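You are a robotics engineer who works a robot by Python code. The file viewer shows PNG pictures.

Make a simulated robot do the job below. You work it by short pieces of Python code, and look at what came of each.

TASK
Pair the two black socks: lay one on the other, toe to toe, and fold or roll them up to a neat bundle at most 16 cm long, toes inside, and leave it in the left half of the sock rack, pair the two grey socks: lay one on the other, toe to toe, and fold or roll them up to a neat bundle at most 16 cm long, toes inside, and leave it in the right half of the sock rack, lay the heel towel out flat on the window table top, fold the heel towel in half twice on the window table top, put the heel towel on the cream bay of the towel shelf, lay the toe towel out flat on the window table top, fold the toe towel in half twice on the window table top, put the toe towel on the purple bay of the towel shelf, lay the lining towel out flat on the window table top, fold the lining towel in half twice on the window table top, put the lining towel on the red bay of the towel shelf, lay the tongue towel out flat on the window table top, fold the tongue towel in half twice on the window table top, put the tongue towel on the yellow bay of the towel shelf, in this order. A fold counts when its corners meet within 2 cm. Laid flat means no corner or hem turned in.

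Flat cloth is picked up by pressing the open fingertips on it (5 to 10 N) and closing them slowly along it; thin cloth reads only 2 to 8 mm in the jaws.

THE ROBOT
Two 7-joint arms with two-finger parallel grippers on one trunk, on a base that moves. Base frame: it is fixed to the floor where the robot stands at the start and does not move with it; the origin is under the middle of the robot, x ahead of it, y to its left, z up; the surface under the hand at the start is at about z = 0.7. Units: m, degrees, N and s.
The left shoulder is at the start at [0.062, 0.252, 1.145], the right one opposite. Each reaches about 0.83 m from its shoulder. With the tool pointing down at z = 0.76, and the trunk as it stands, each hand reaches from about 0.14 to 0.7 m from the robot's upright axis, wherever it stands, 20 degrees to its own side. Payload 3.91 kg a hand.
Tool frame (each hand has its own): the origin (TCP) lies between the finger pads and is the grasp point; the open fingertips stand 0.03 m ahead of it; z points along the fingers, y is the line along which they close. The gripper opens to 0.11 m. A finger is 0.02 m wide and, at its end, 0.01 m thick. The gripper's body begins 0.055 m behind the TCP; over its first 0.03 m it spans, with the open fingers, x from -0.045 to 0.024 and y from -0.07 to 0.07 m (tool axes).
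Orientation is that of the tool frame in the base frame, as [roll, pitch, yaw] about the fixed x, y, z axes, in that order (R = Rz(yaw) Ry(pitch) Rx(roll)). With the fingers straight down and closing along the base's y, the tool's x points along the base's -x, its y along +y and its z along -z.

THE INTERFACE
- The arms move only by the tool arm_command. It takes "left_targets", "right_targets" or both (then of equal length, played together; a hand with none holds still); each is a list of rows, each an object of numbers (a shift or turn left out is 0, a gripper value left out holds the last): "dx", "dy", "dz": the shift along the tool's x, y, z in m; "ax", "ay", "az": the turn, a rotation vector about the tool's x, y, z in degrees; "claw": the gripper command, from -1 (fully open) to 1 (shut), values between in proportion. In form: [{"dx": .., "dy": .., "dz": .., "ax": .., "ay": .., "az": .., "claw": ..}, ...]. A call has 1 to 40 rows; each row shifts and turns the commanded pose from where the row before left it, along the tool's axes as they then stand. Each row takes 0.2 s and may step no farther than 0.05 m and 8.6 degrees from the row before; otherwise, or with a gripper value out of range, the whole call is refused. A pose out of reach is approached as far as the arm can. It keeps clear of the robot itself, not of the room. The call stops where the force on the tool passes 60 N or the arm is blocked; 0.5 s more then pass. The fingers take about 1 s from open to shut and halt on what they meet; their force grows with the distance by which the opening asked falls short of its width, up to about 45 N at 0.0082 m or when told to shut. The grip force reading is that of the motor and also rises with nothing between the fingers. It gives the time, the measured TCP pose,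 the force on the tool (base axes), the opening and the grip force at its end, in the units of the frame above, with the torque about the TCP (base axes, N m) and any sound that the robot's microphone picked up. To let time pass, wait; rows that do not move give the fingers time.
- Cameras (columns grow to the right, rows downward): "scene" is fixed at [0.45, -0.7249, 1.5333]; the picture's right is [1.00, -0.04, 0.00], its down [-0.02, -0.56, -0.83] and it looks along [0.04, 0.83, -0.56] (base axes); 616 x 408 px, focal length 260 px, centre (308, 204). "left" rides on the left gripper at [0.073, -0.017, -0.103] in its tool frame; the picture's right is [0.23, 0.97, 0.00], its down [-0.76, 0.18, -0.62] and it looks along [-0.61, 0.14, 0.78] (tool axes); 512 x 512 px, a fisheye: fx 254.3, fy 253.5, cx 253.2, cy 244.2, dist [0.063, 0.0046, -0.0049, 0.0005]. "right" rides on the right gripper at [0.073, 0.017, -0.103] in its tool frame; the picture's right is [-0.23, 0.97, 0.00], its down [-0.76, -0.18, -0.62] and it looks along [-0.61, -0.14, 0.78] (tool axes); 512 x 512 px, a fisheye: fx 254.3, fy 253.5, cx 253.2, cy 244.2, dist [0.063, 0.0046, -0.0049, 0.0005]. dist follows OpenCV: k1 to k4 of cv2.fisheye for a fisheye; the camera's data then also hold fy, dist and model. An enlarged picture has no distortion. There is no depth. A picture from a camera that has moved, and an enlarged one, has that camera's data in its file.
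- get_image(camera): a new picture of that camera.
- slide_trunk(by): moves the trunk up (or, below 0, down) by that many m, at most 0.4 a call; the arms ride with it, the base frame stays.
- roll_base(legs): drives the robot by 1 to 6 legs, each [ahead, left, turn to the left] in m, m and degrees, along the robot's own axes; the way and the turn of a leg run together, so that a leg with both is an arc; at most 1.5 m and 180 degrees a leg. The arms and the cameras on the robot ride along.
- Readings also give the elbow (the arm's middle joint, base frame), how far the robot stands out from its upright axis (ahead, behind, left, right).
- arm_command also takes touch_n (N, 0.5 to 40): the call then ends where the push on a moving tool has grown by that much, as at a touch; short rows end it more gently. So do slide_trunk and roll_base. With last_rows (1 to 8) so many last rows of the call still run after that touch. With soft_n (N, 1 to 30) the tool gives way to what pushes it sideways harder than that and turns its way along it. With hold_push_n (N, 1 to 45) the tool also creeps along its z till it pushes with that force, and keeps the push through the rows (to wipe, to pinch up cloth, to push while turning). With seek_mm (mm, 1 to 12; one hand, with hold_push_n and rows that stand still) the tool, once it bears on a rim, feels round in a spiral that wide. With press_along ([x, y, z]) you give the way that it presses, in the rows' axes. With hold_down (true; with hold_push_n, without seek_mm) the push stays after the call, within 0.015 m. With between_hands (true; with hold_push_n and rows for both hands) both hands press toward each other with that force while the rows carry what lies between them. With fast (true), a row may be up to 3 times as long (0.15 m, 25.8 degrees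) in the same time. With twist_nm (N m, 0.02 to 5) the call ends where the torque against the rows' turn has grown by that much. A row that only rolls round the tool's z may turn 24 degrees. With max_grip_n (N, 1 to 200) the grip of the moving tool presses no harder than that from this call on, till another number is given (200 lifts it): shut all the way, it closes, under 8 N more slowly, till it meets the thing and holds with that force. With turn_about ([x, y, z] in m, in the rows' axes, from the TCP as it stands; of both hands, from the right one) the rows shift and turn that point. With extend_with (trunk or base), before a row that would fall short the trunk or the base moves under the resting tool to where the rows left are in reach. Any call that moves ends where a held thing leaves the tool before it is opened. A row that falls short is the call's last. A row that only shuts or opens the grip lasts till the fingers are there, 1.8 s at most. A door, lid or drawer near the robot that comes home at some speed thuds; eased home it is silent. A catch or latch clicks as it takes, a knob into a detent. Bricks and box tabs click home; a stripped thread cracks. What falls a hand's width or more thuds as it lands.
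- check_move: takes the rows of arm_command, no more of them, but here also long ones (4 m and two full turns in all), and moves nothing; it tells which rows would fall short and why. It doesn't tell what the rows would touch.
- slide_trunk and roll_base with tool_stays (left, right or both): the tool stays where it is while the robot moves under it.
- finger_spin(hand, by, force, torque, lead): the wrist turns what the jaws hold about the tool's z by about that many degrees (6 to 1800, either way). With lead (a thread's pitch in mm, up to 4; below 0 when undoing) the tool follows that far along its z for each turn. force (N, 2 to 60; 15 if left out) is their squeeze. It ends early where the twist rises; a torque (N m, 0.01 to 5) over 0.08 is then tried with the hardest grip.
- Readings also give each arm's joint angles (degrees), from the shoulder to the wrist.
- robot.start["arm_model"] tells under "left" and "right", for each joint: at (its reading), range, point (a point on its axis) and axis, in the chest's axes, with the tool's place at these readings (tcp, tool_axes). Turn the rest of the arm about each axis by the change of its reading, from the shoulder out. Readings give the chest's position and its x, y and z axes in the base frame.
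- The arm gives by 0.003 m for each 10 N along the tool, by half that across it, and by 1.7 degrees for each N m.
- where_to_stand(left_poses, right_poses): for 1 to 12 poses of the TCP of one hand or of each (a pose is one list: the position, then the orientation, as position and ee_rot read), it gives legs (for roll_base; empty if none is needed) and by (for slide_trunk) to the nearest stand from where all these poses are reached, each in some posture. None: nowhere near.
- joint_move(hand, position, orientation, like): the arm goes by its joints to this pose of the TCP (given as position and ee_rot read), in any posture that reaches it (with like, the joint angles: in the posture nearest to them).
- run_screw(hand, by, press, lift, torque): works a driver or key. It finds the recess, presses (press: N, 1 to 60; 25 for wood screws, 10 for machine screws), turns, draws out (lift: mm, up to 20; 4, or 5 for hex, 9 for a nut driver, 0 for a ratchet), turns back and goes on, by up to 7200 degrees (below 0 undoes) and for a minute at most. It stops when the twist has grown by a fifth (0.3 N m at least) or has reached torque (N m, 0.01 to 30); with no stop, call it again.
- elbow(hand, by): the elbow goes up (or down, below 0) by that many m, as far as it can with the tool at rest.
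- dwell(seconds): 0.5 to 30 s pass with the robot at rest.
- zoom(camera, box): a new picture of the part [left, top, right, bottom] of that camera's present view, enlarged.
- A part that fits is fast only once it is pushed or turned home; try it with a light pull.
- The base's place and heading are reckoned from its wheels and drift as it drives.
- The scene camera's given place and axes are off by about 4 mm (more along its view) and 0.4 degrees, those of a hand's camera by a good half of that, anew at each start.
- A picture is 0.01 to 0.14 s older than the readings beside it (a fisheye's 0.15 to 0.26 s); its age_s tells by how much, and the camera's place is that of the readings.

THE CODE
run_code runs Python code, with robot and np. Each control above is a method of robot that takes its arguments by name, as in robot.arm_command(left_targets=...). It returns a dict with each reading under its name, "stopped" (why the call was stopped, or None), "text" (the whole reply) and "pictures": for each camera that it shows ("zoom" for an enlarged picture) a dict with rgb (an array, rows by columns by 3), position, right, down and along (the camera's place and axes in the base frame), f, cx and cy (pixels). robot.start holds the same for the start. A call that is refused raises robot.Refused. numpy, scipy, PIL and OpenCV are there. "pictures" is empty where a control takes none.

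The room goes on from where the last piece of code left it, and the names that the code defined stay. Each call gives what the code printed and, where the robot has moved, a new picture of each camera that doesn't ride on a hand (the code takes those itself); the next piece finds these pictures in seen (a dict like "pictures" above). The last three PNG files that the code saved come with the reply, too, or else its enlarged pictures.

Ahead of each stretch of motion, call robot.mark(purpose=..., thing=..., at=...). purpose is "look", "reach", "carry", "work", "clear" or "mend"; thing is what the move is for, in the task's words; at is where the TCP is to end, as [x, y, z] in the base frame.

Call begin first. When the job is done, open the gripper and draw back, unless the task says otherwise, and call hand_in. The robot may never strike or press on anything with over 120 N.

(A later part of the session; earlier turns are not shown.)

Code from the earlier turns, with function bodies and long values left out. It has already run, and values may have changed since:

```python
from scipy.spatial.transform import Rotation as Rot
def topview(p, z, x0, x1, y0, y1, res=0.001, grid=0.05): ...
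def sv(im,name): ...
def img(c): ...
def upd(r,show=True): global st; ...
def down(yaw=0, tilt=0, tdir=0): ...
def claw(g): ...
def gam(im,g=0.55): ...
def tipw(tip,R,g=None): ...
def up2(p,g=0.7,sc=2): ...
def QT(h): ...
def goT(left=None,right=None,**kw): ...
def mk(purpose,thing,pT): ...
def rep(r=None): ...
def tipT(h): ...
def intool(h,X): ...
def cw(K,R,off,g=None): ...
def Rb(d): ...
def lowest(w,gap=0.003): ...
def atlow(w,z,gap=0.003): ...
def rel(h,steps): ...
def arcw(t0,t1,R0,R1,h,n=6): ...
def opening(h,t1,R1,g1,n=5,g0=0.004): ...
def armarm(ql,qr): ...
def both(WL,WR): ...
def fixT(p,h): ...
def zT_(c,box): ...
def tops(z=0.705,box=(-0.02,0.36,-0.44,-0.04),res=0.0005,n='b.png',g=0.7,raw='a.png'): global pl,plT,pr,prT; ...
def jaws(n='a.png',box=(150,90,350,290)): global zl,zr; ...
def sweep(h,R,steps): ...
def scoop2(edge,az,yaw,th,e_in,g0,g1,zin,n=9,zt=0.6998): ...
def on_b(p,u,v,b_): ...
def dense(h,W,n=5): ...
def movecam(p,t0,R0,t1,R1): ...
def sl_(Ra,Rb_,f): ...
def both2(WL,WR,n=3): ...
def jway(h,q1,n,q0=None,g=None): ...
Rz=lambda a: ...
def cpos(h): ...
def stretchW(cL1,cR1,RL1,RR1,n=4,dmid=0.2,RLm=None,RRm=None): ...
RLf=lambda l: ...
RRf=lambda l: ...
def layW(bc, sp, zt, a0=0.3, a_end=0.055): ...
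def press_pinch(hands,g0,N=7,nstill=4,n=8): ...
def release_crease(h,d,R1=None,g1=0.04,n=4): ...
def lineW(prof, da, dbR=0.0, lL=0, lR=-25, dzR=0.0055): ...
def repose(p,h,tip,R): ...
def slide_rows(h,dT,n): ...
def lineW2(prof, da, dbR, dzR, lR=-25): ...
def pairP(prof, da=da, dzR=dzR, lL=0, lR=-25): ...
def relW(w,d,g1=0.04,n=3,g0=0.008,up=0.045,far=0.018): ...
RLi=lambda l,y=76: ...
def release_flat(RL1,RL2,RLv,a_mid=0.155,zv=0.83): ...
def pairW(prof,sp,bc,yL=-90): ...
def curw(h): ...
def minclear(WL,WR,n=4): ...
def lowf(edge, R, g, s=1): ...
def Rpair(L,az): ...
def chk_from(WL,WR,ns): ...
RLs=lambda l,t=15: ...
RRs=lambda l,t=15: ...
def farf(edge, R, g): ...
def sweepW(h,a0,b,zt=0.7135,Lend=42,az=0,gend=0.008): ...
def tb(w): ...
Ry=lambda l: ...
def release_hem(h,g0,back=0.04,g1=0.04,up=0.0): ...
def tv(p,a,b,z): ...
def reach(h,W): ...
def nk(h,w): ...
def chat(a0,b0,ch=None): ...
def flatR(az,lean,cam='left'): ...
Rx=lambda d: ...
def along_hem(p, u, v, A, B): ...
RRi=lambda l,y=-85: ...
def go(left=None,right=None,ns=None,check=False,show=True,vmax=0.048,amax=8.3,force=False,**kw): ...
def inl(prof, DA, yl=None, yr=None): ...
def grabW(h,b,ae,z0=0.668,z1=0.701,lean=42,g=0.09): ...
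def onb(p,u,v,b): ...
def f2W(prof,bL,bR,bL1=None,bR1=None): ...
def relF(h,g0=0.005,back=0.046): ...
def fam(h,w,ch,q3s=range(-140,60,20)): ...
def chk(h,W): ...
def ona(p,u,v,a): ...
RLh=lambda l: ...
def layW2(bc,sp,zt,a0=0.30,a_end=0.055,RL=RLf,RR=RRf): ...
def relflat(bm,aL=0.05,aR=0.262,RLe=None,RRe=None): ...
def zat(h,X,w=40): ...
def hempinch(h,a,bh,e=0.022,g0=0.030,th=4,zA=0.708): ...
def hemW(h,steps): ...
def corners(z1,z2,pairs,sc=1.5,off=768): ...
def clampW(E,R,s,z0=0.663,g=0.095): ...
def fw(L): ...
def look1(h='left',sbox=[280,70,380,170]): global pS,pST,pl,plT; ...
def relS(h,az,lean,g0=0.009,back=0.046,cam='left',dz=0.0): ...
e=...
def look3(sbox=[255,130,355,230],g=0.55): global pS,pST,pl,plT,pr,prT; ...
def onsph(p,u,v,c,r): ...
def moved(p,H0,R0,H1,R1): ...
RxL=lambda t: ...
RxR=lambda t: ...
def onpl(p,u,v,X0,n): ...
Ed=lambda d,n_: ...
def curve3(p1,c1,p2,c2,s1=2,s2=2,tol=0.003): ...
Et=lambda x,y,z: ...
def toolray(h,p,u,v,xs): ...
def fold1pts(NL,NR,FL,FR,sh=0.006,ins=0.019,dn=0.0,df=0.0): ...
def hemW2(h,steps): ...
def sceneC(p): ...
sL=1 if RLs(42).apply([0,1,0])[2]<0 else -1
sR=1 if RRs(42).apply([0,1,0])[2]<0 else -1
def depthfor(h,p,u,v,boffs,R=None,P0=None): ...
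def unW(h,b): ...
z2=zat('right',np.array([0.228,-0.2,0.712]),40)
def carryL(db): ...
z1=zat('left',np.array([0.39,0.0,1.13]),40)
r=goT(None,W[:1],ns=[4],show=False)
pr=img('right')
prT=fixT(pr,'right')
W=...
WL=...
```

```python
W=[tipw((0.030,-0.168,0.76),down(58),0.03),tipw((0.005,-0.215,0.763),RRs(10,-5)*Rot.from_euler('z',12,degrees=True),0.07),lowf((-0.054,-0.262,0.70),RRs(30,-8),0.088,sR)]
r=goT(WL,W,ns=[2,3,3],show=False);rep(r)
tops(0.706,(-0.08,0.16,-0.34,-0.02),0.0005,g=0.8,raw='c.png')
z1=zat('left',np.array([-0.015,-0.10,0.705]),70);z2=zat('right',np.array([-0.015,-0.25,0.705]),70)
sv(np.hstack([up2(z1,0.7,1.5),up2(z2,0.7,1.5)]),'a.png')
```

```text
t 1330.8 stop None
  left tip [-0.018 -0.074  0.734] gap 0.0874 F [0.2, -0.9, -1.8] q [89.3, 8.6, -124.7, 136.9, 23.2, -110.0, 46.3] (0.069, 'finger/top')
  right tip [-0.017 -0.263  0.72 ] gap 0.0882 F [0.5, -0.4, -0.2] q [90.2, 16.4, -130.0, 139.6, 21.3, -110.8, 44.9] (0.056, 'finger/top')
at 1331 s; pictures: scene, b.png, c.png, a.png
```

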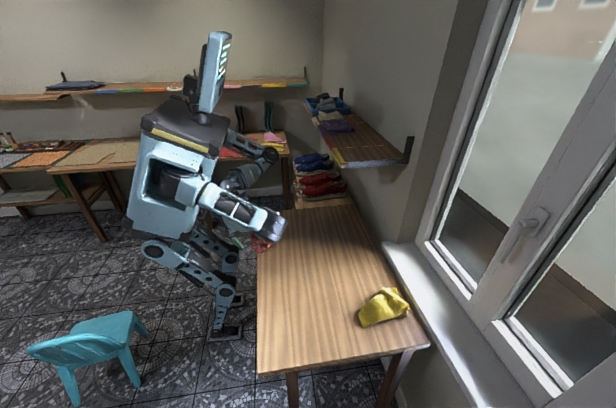

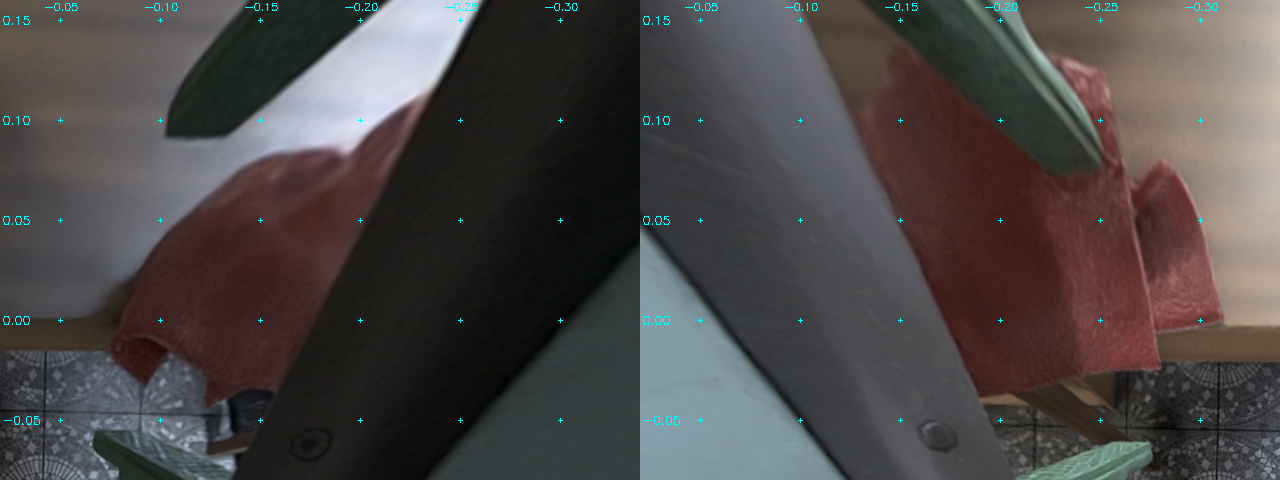

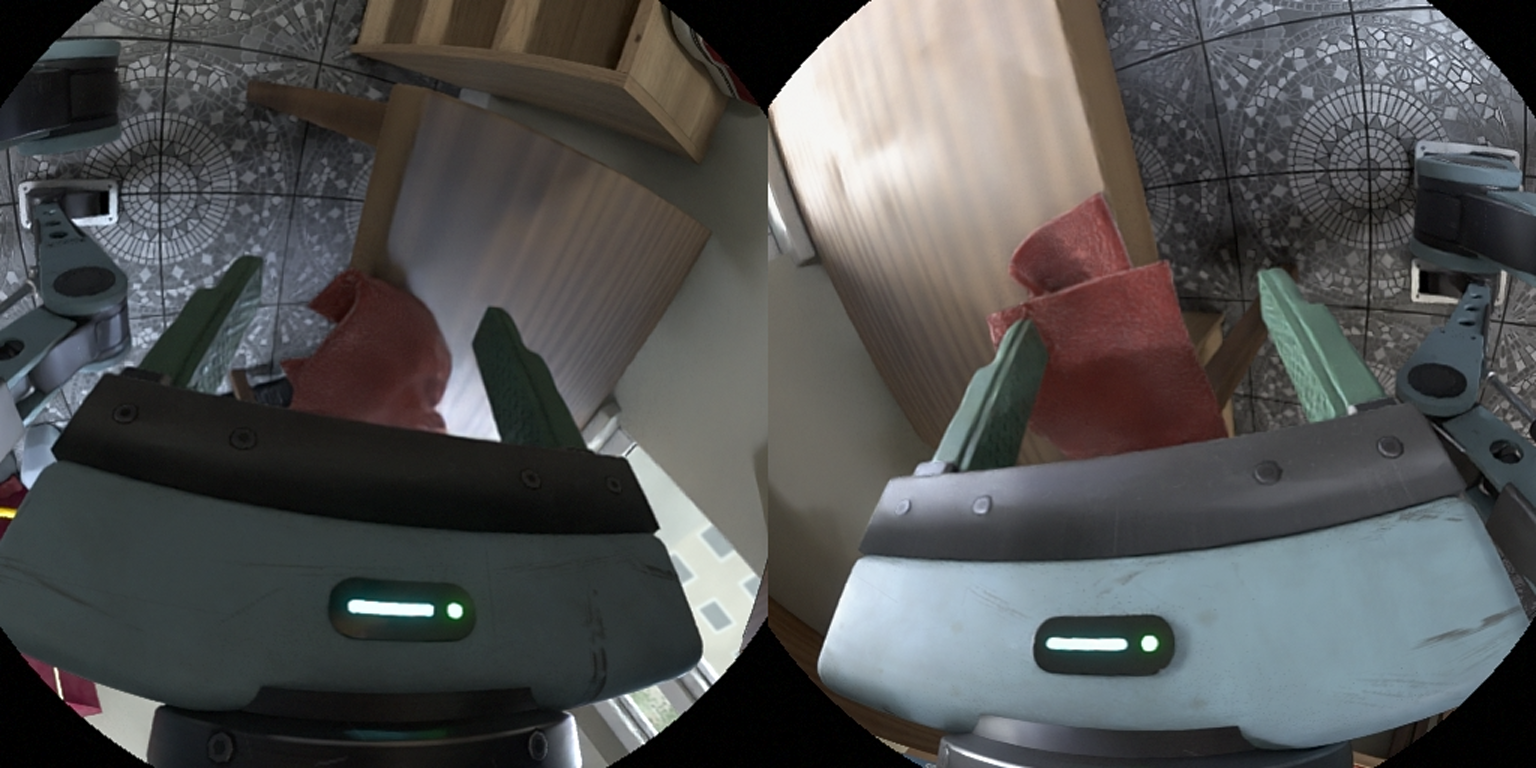

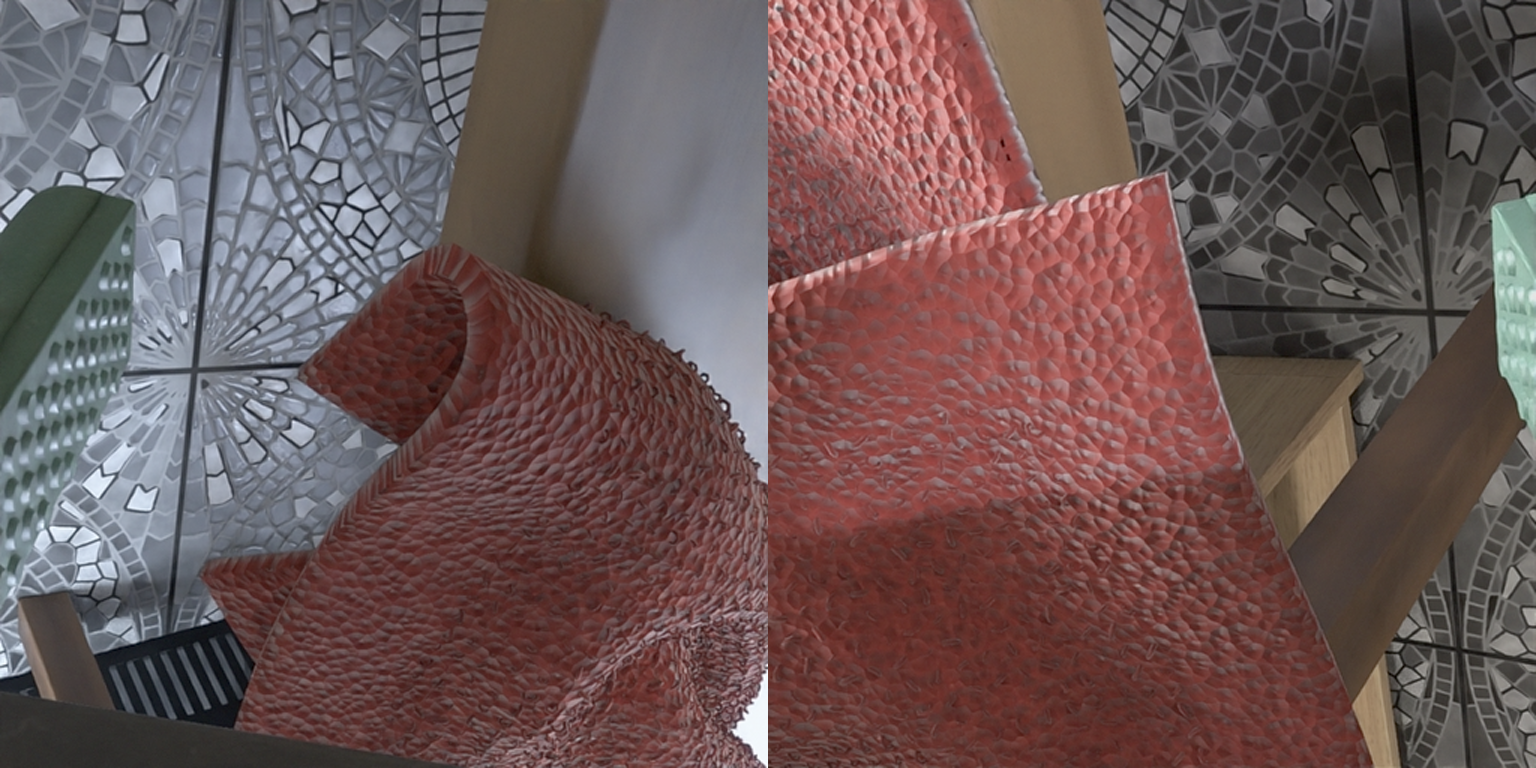

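```python
def grabT(R,b,ae,z0,z1,g=0.088,gend=0.0):
    s=1 if R.apply([0,1,0])[2]<0 else -1
    W=[lowf((ae-0.03,b,z0+0.008),R,g,s),lowf((ae,b,z0),R,g,s)]
    W+=[lowf((ae,b,z0+(z1-z0)*f),R,max(gg,gend),s) for f,gg in((0.4,g-0.016),(0.75,g-0.032),(0.95,g-0.048),(1,0.028),(1,0.016),(1,0.006))]
    W.append((W[-1][0],R,gend));return W
WR=grabT(RRs(42,-4),-0.264,-0.007,0.674,0.706);WL=grabT(RLs(45,6),-0.131,-0.006,0.668,0.712,gend=0.016)
WL[0]=lowf((-0.056,-0.125,0.675),RLs(43,5),0.088,sL)
goT(WL,WR,ns=[3,3]+[1]*6+[2],check=True);minclear(WL,WR,2)
mk('reach','lining towel',WR[-1][0])
r=goT(WL,WR,ns=[3,3]+[1]*6+[2],show=False);rep(r)
jaws(box=(130,70,370,310))
```

```text
[3, 3, 1, 1, 1, 1, 1, 1, 2] every row is in reach
armarm (0.04, 'fore', 'fore', 15) L (0.01, 'finger/top', 3) R (0.014, 'finger/top', 3) err 0
t 1334.2 stop None
  left tip [-0.001 -0.132  0.717] gap 0.0171 F [-0.1, 0.0, 0.6] q [86.6, -2.3, -132.1, 125.6, 9.0, -113.1, 48.1] (0.043, 'finger/top')
  right tip [-0.005 -0.263  0.711] gap 0.004 F [1.5, 1.1, 4.3] q [90.3, 11.0, -141.4, 136.2, 8.1, -115.3, 53.0] (0.043, 'finger/top')
at 1334 s; pictures: scene, a.png
```

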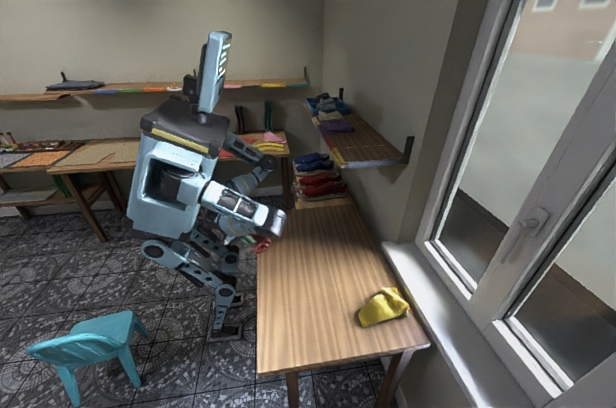

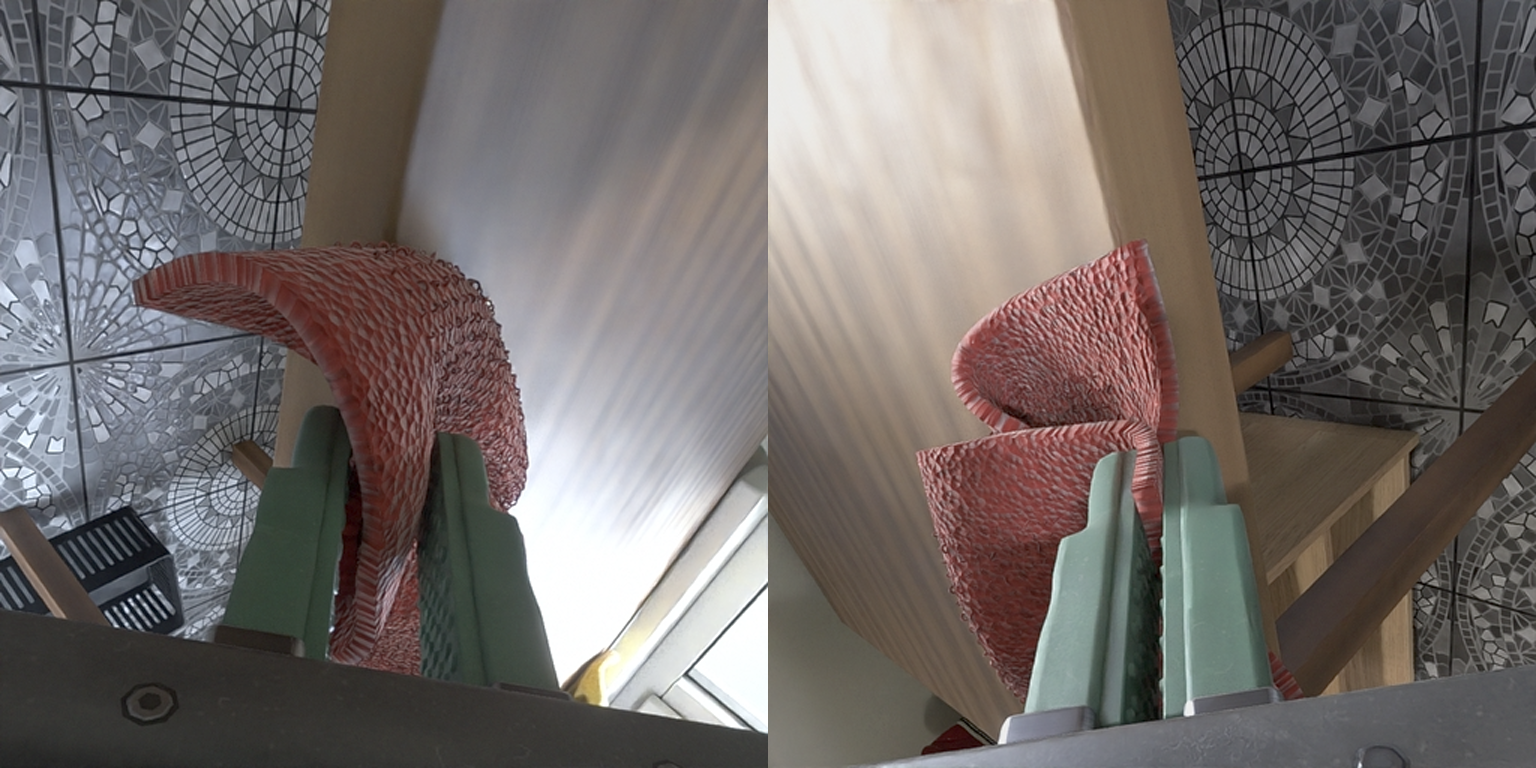

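```python
R=RLs(45,10)
W=[lowf((-0.005,-0.105,0.714),RLs(45,8),0.015,sL),lowf((-0.003,-0.08,0.714),R,0.012,sL)]
mk('work','lining towel',W[-1][0])
r=goT(W,None,ns=[2,2],show=False);rep(r)
jaws(box=(130,70,370,310))
```

```text
t 1335.5 stop stopped in row 4 (left hand): the held thing left the tool; the commanded pose is now the measured one
  left tip [ 0.001 -0.095  0.719] gap 0.0112 F [0.4, 0.6, -0.7] q [89.6, 2.6, -137.7, 131.7, 3.9, -111.7, 51.3] (0.044, 'finger/top')
  right tip [-0.004 -0.264  0.712] gap 0.0037 F [0.7, 0.0, 2.7] q [90.3, 10.9, -141.5, 136.2, 8.0, -115.4, 53.0] (0.043, 'finger/top')
at 1335 s; pictures: scene, a.png
```

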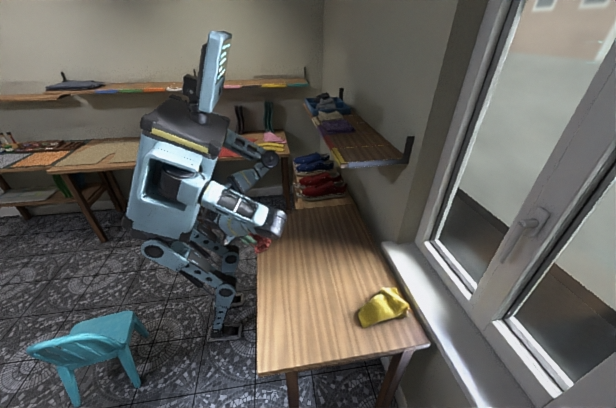

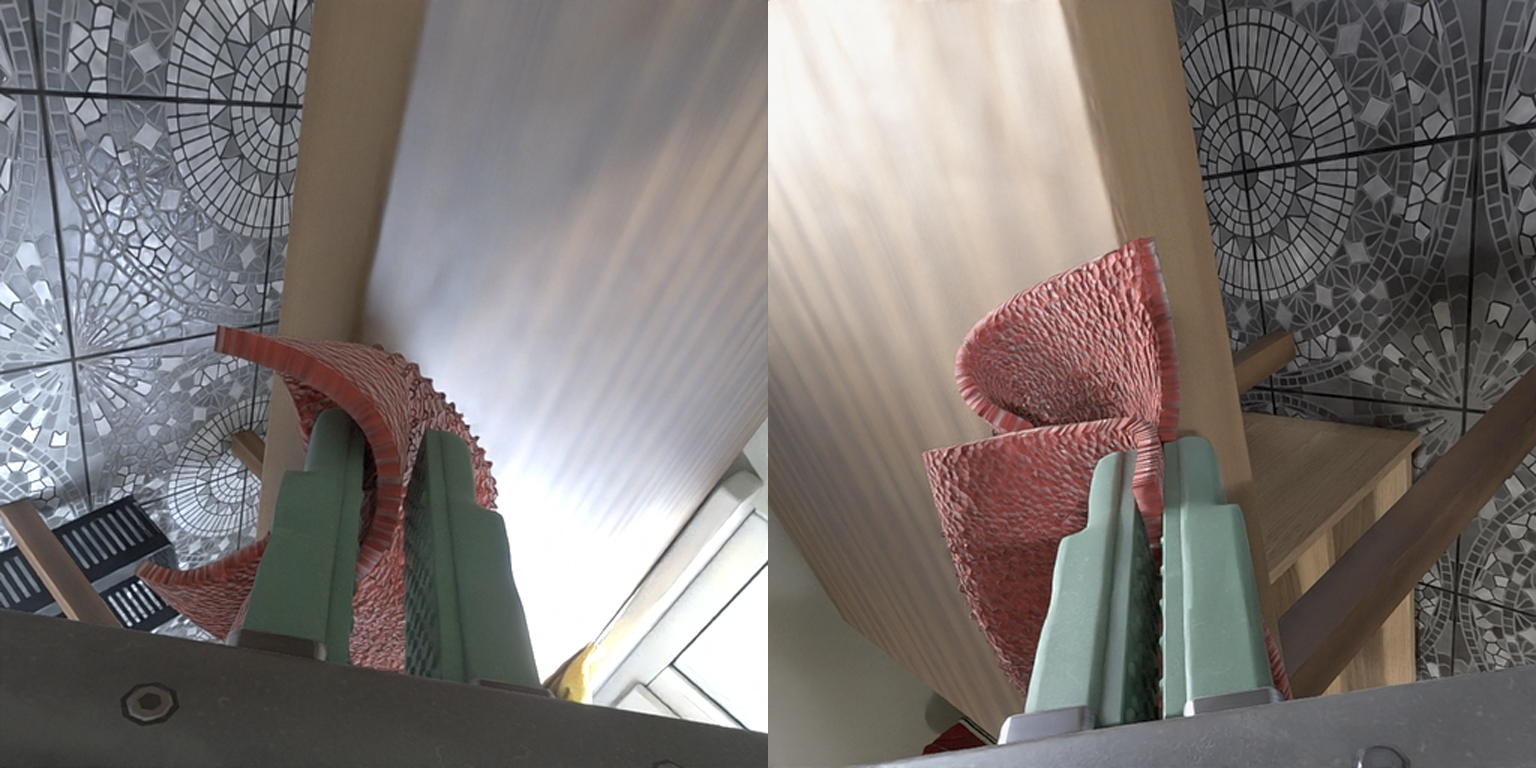

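```python
W=[lowf((-0.002,-0.066,0.714),RLs(45,12),0.011,sL)]
r=goT(W,None,ns=[3],show=False);rep(r)
jaws(box=(150,90,350,290))
```

```text
t 1336.4 stop None
  left tip [ 0.    -0.065  0.719] gap 0.0112 F [-0.4, 0.9, -0.4] q [89.5, 11.0, -141.2, 136.1, -6.5, -108.5, 48.5] (0.042, 'finger/top')
  right tip [-0.004 -0.264  0.712] gap 0.0037 F [0.1, 0.9, 2.7] q [90.4, 10.9, -141.4, 136.4, 8.1, -115.7, 53.0] (0.043, 'finger/top')
at 1337 s; pictures: scene, a.png
```

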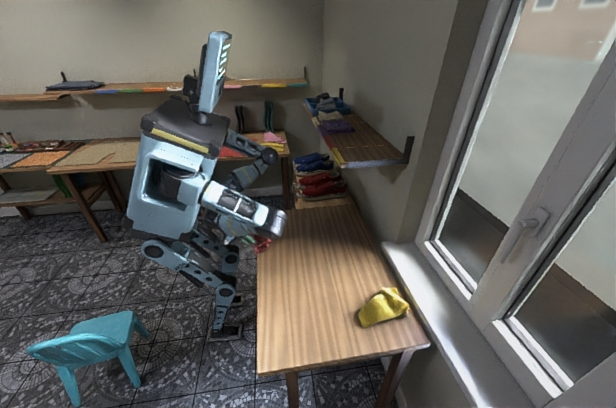

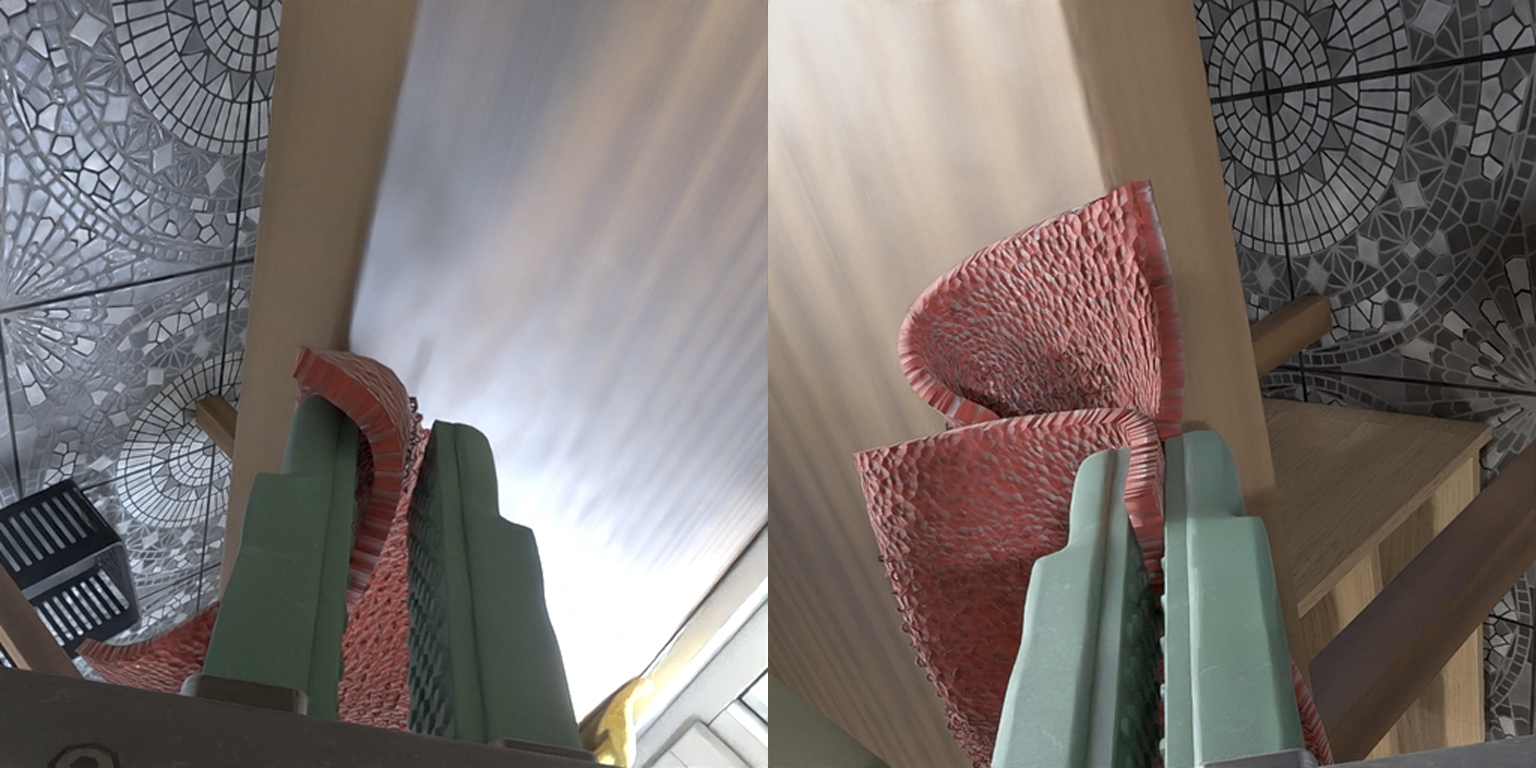

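```python
R=RLs(45,13)
W=[lowf((0.000,-0.055,0.714),R,0.010,sL),lowf((0.000,-0.055,0.714),R,0.004,sL)];W.append((W[-1][0],R,0.0))
r=goT(W,None,ns=[2,1,2],show=False);rep(r)
jaws(box=(180,120,330,270))
```

```text
t 1338.4 stop None
  left tip [ 0.003 -0.055  0.715] gap 0.0026 F [0.4, -1.7, 0.1] q [87.0, 16.1, -140.5, 135.8, -12.6, -105.8, 44.0] (0.037, 'finger/top')
  right tip [-0.004 -0.263  0.712] gap 0.0037 F [0.6, 1.9, 2.9] q [90.2, 10.9, -141.4, 136.2, 8.1, -115.4, 53.0] (0.043, 'finger/top')
at 1338 s; pictures: scene, a.png
```

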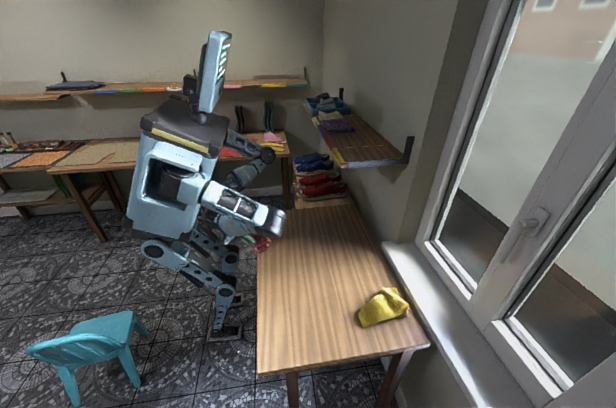

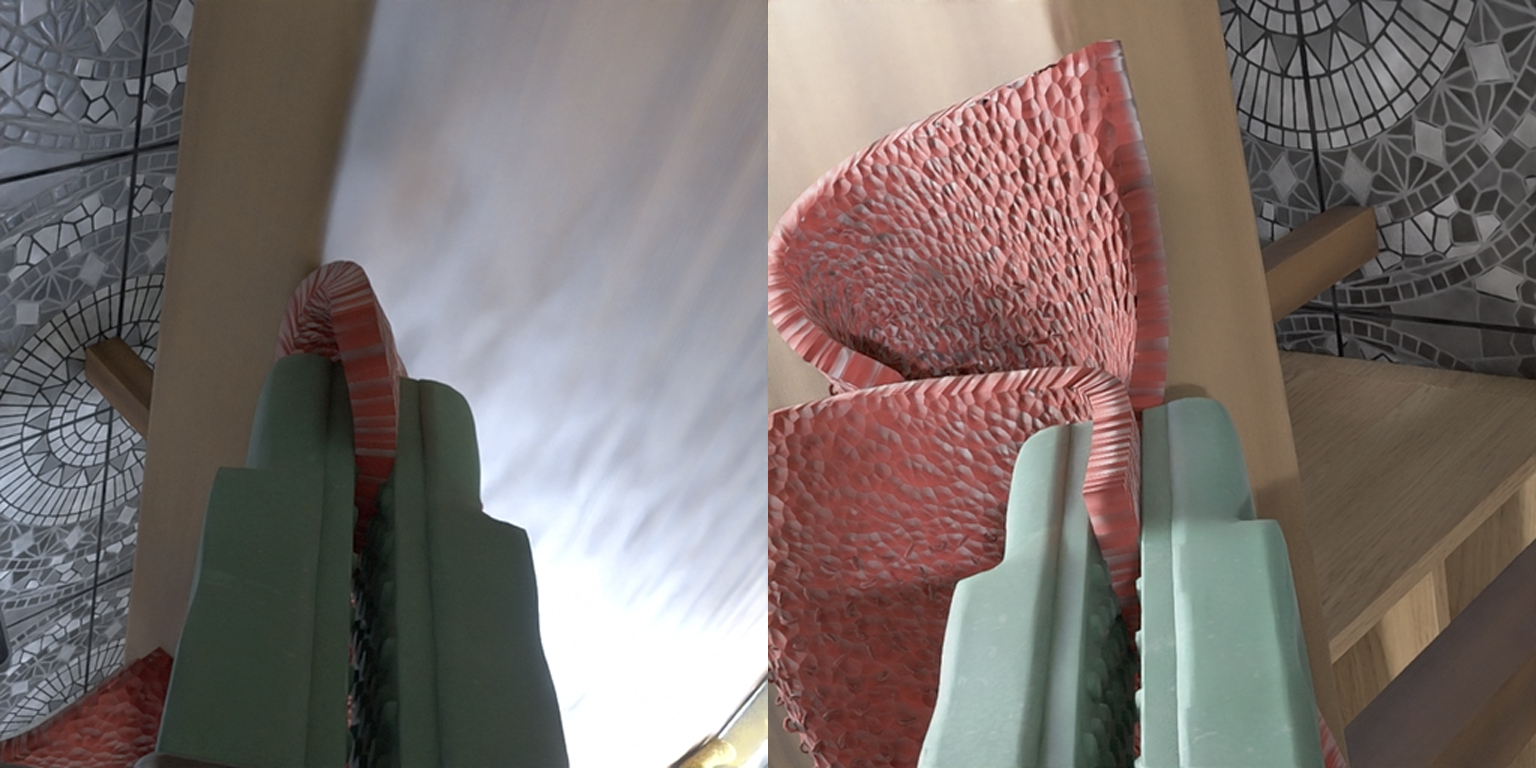

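```python
WL=[tipw((0.025,-0.055,0.745),RLs(42,12)),tipw((0.09,-0.054,0.80),RLs(40,12))]
WR=[tipw((0.022,-0.26,0.742),RRs(40,-2)),tipw((0.09,-0.257,0.80),RRs(40,2))]
goT(WL,WR,ns=[2,3],check=True)
mk('carry','lining towel',WL[-1][0])
r=goT(WL,WR,ns=[2,3],show=False);rep(r)
look3([235,190,325,265],g=0.8)
```

```text
[2, 3] every row is in reach
t 1340.5 stop None
  left tip [ 0.09  -0.054  0.797] gap 0.0026 F [0.2, 0.1, 0.3] q [96.8, 31.5, -116.7, 143.8, 8.8, -93.1, 26.4] (0.104, 'finger/top')
  right tip [ 0.089 -0.256  0.794] gap 0.0037 F [0.2, 0.2, -0.2] q [112.2, 23.0, -131.1, 143.9, 19.0, -95.7, 42.1] (0.101, 'finger/top')
at 1341 s; pictures: scene, a.png, b.png
```

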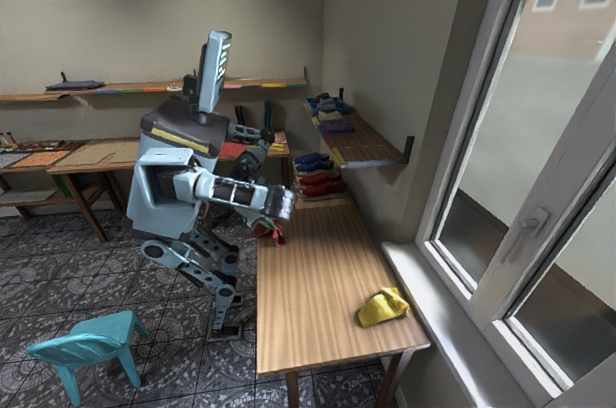

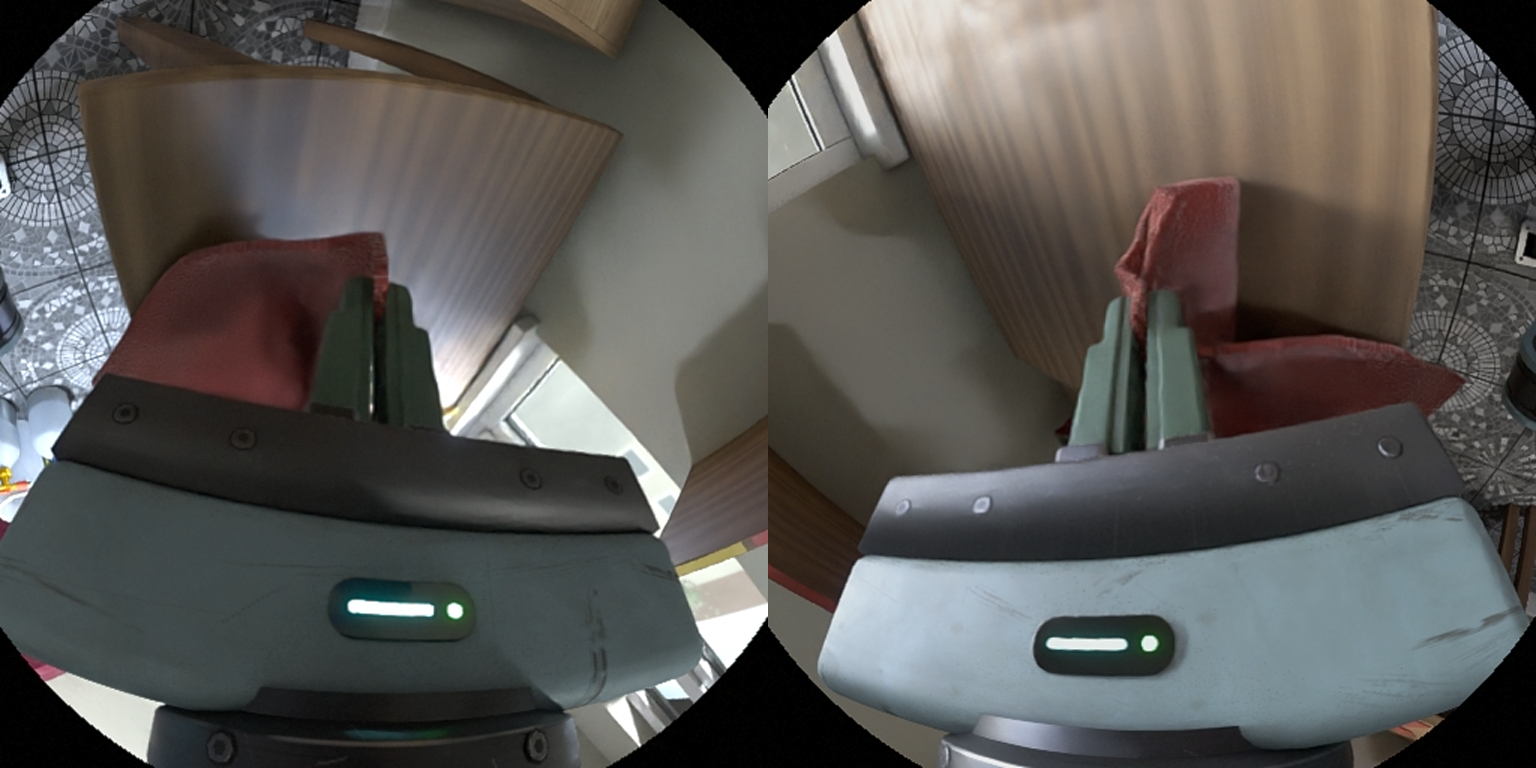

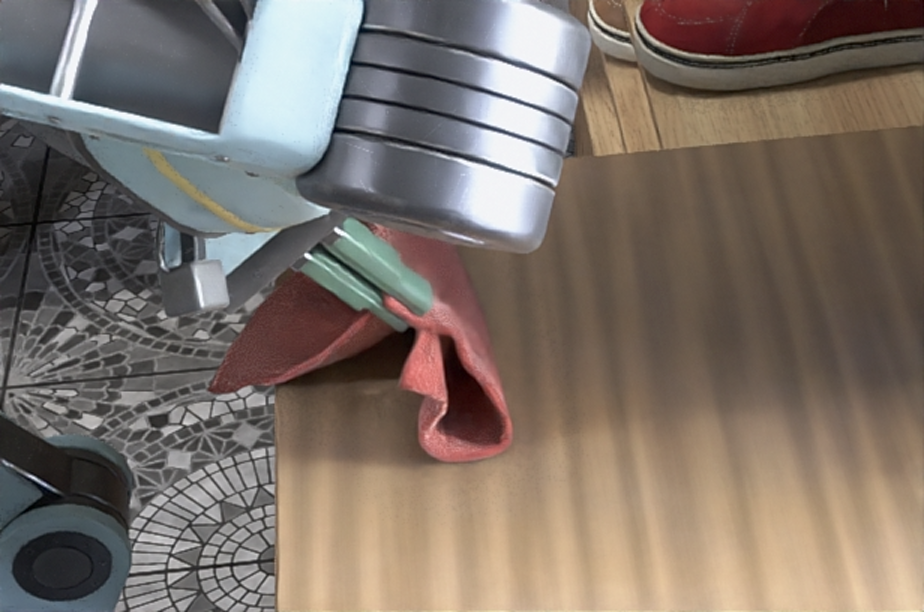

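```python
R=RRs(44,-4);zt_=R.apply([0,0,1])
WL=[tipw((0.035,-0.055,0.752),RLs(42,12)),tipw((0.012,-0.058,0.728),RLs(43,12))]
WR=[tipw((0.028,-0.26,0.745),RRs(41,-2)),tipw((0.000,-0.261,0.714),R)]
mk('mend','lining towel',WR[-1][0])
r=goT(WL,WR,ns=[3,2],show=False)
e=tipT('right')+R.apply([0,sR*0.002,0])
W=[lowf(e,R,0.012,sR),lowf(e+[-0.005,0,0.001],R,0.014,sR)]
r=goT(None,W,ns=[1,2],show=False);rep(r)
jaws(box=(180,120,330,270))
```

```text
Traceback (most recent call last):
  File "code696", line 5, in <module>
    r=goT(WL,WR,ns=[3,2],show=False)
  File "code191", line 8, in goT
    def goT(left=None,right=None,**kw): return go(left=TW(left) if left else None,right=TW(right) if right else None,**kw)
                                               ~~^^^^^^^^^^^^^^^^^^^^^^^^^^^^^^^^^^^^^^^^^^^^^^^^^^^^^^^^^^^^^^^^^^^^^^^^^
  File "code462", line 17, in go
    if 'every row is in reach' not in t and not force: raise RuntimeError(t)
                                                       ^^^^^^^^^^^^^^^^^^^^^
RuntimeError: right hand would fall short: row 1 (row 1: joint 4 at its end (1 is at the shoulder); short by 0.028 m and 1.0 degrees; another posture of the arm reaches the last pose; with extend_with the robot looks for a place from which the rows are in reach)
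at 1341 s; pictures: scene
```

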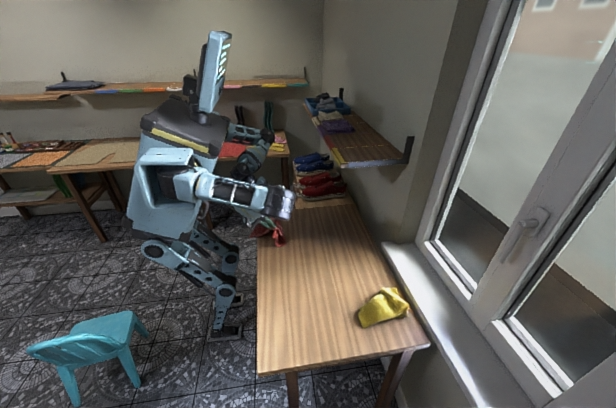

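```python
WL=[tipw((0.082,-0.055,0.778),RLs(41,11)),tipw((0.04,-0.056,0.748),RLs(42,12)),tipw((0.014,-0.058,0.728),RLs(43,12))]
WR=[tipw((0.082,-0.257,0.772),RRs(41,-1)),tipw((0.035,-0.26,0.738),RRs(42,-4)),tipw((0.000,-0.261,0.714),R)]
r=goT(WL,WR,ns=[2,2,2],show=False)
e=tipT('right')+R.apply([0,sR*0.002,0])
W=[lowf(e,R,0.012,sR),lowf(e+[-0.005,0,0.001],R,0.014,sR)]
r=goT(None,W,ns=[1,2],show=False);rep(r)
jaws(box=(180,120,330,270))
```

```text
t 1343.7 stop None
  left tip [ 0.015 -0.057  0.73 ] gap 0.0026 F [0.5, 0.3, 0.3] q [76.6, 27.7, -124.0, 138.4, -15.4, -101.1, 25.9] (0.042, 'finger/top')
  right tip [ 0.001 -0.263  0.723] gap 0.0136 F [0.4, 0.3, -0.5] q [96.9, 2.7, -146.3, 137.2, 16.3, -115.0, 64.0] (0.045, 'finger/top')
at 1344 s; pictures: scene, a.png
```

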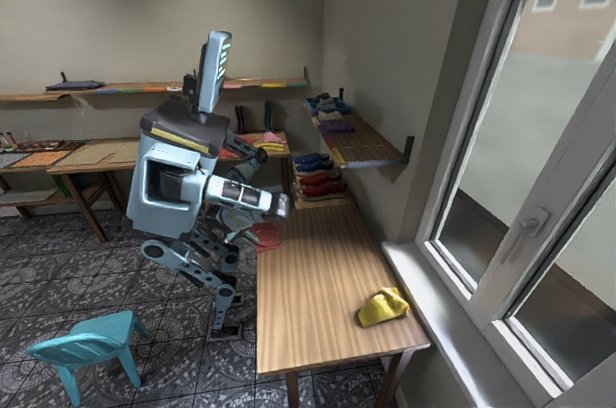

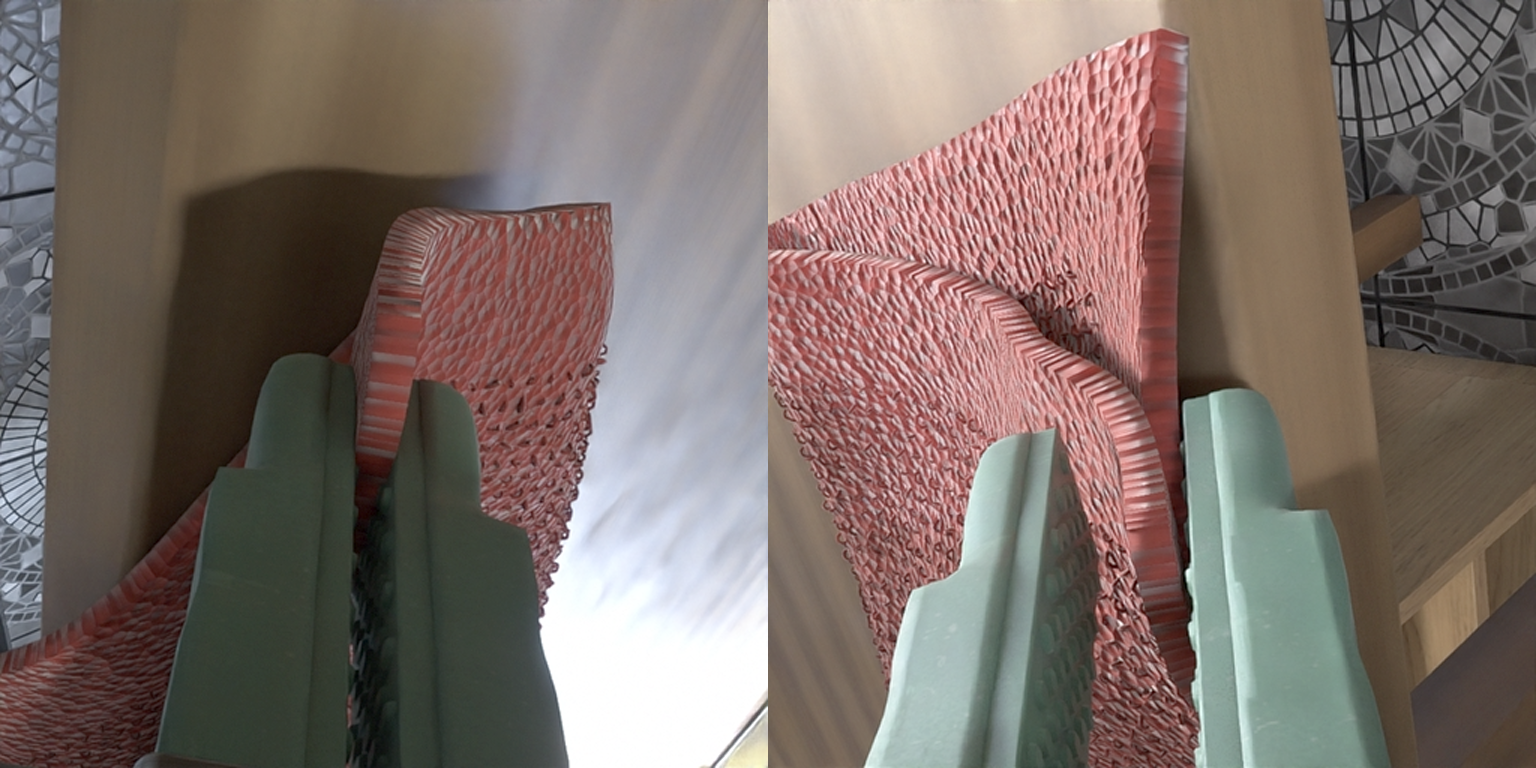

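```python
e=tipT('right')+R.apply([0,sR*0.0068,0])
W=[lowf(e+[-0.001,0,0.002],R,0.005,sR)];W.append((W[-1][0],R,0.0))
r=goT(None,W,ns=[1,2],show=False);rep(r)
jaws(box=(180,120,330,270))
```

```text
Traceback (most recent call last):
  File "code698", line 3, in <module>
    r=goT(None,W,ns=[1,2],show=False);rep(r)
  File "code191", line 8, in goT
    def goT(left=None,right=None,**kw): return go(left=TW(left) if left else None,right=TW(right) if right else None,**kw)
                                               ~~^^^^^^^^^^^^^^^^^^^^^^^^^^^^^^^^^^^^^^^^^^^^^^^^^^^^^^^^^^^^^^^^^^^^^^^^^
  File "code462", line 17, in go
    if 'every row is in reach' not in t and not force: raise RuntimeError(t)
                                                       ^^^^^^^^^^^^^^^^^^^^^
RuntimeError: right hand would fall short: row 1 (row 1: joint 3, 6 at its end (1 is at the shoulder); short by 0.006 m and 1.0 degrees; another posture of the arm reaches the last pose; with extend_with the robot looks for a place from which the rows are in reach)
at 1344 s; pictures: scene
```

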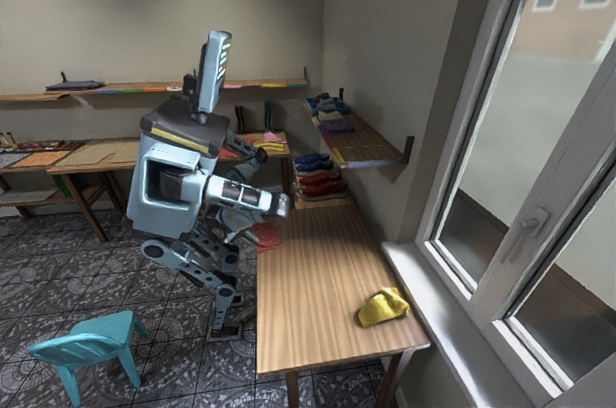

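```python
r=upd(robot.arm_command(right_targets=[dict(claw=claw(0.006)),dict(claw=1),dict(claw=1)]),False);rep(r)
jaws(box=(180,120,330,270))
```

```text
t 1344.8 stop None
  left tip [ 0.015 -0.057  0.73 ] gap 0.0026 F [0.5, -0.4, -0.2] q [76.6, 27.7, -124.0, 138.4, -15.4, -101.1, 25.9] (0.042, 'finger/top')
  right tip [ 0.001 -0.263  0.723] gap 0.0036 F [-0.3, 0.4, -0.7] q [96.9, 2.7, -146.3, 137.2, 16.3, -115.0, 64.0] (0.045, 'finger/top')
at 1345 s; pictures: scene, a.png
```

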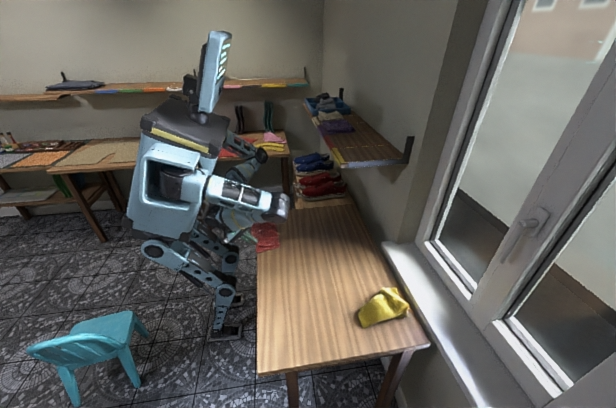

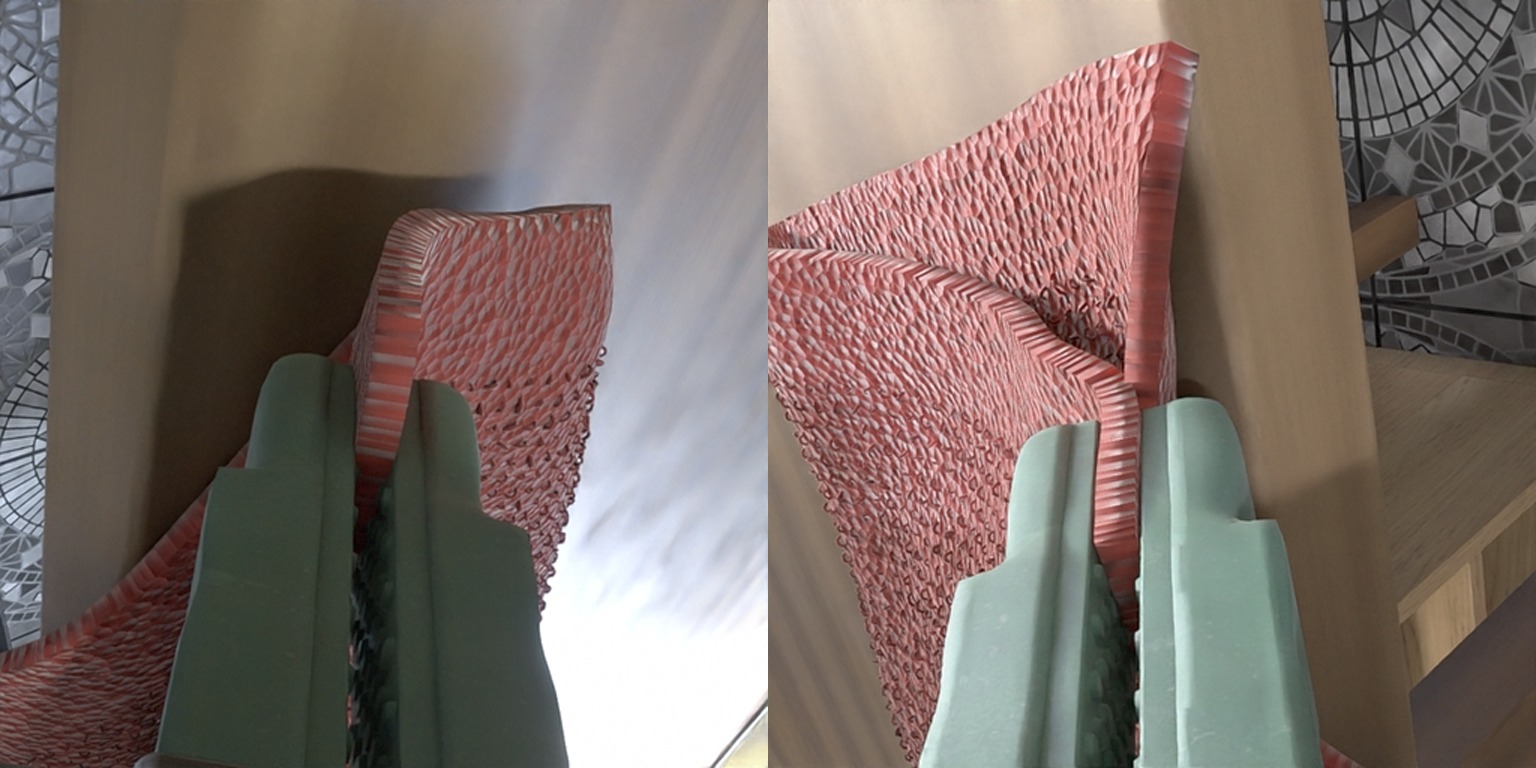

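```python
e=tipT('right')+QT('right').apply([0,sR*0.0018,0]);R=RRs(42,2)
W=[lowf(e+[-0.002,0,-0.006],RRs(43,-1),0.016,sR),lowf((-0.008,-0.262,0.70),R,0.04,sR),lowf((-0.013,-0.261,0.684),R,0.06,sR)]
goT(None,W,ns=[1,2,2],check=True)
r=goT(None,W,ns=[1,2,2],show=False);rep(r)
jaws(box=(150,90,350,290));prT=fixT(img('right'),'right');sv(gam(topview(prT,0.706,-0.06,0.10,-0.33,-0.17,res=0.00025,grid=0.02),0.8),'b.png')
```

```text
[1, 2, 2] every row is in reach
t 1346.2 stop None
  left tip [ 0.015 -0.057  0.73 ] gap 0.0026 F [-0.2, -0.6, -0.4] q [76.7, 27.7, -123.9, 138.4, -15.4, -101.1, 25.9] (0.041, 'finger/top')
  right tip [ 0.008 -0.261  0.703] gap 0.0597 F [-0.7, -0.2, 0.8] q [93.0, 13.7, -144.8, 136.4, 0.8, -108.2, 52.3] (0.03, 'finger/top')
at 1346 s; pictures: scene, a.png, b.png
```

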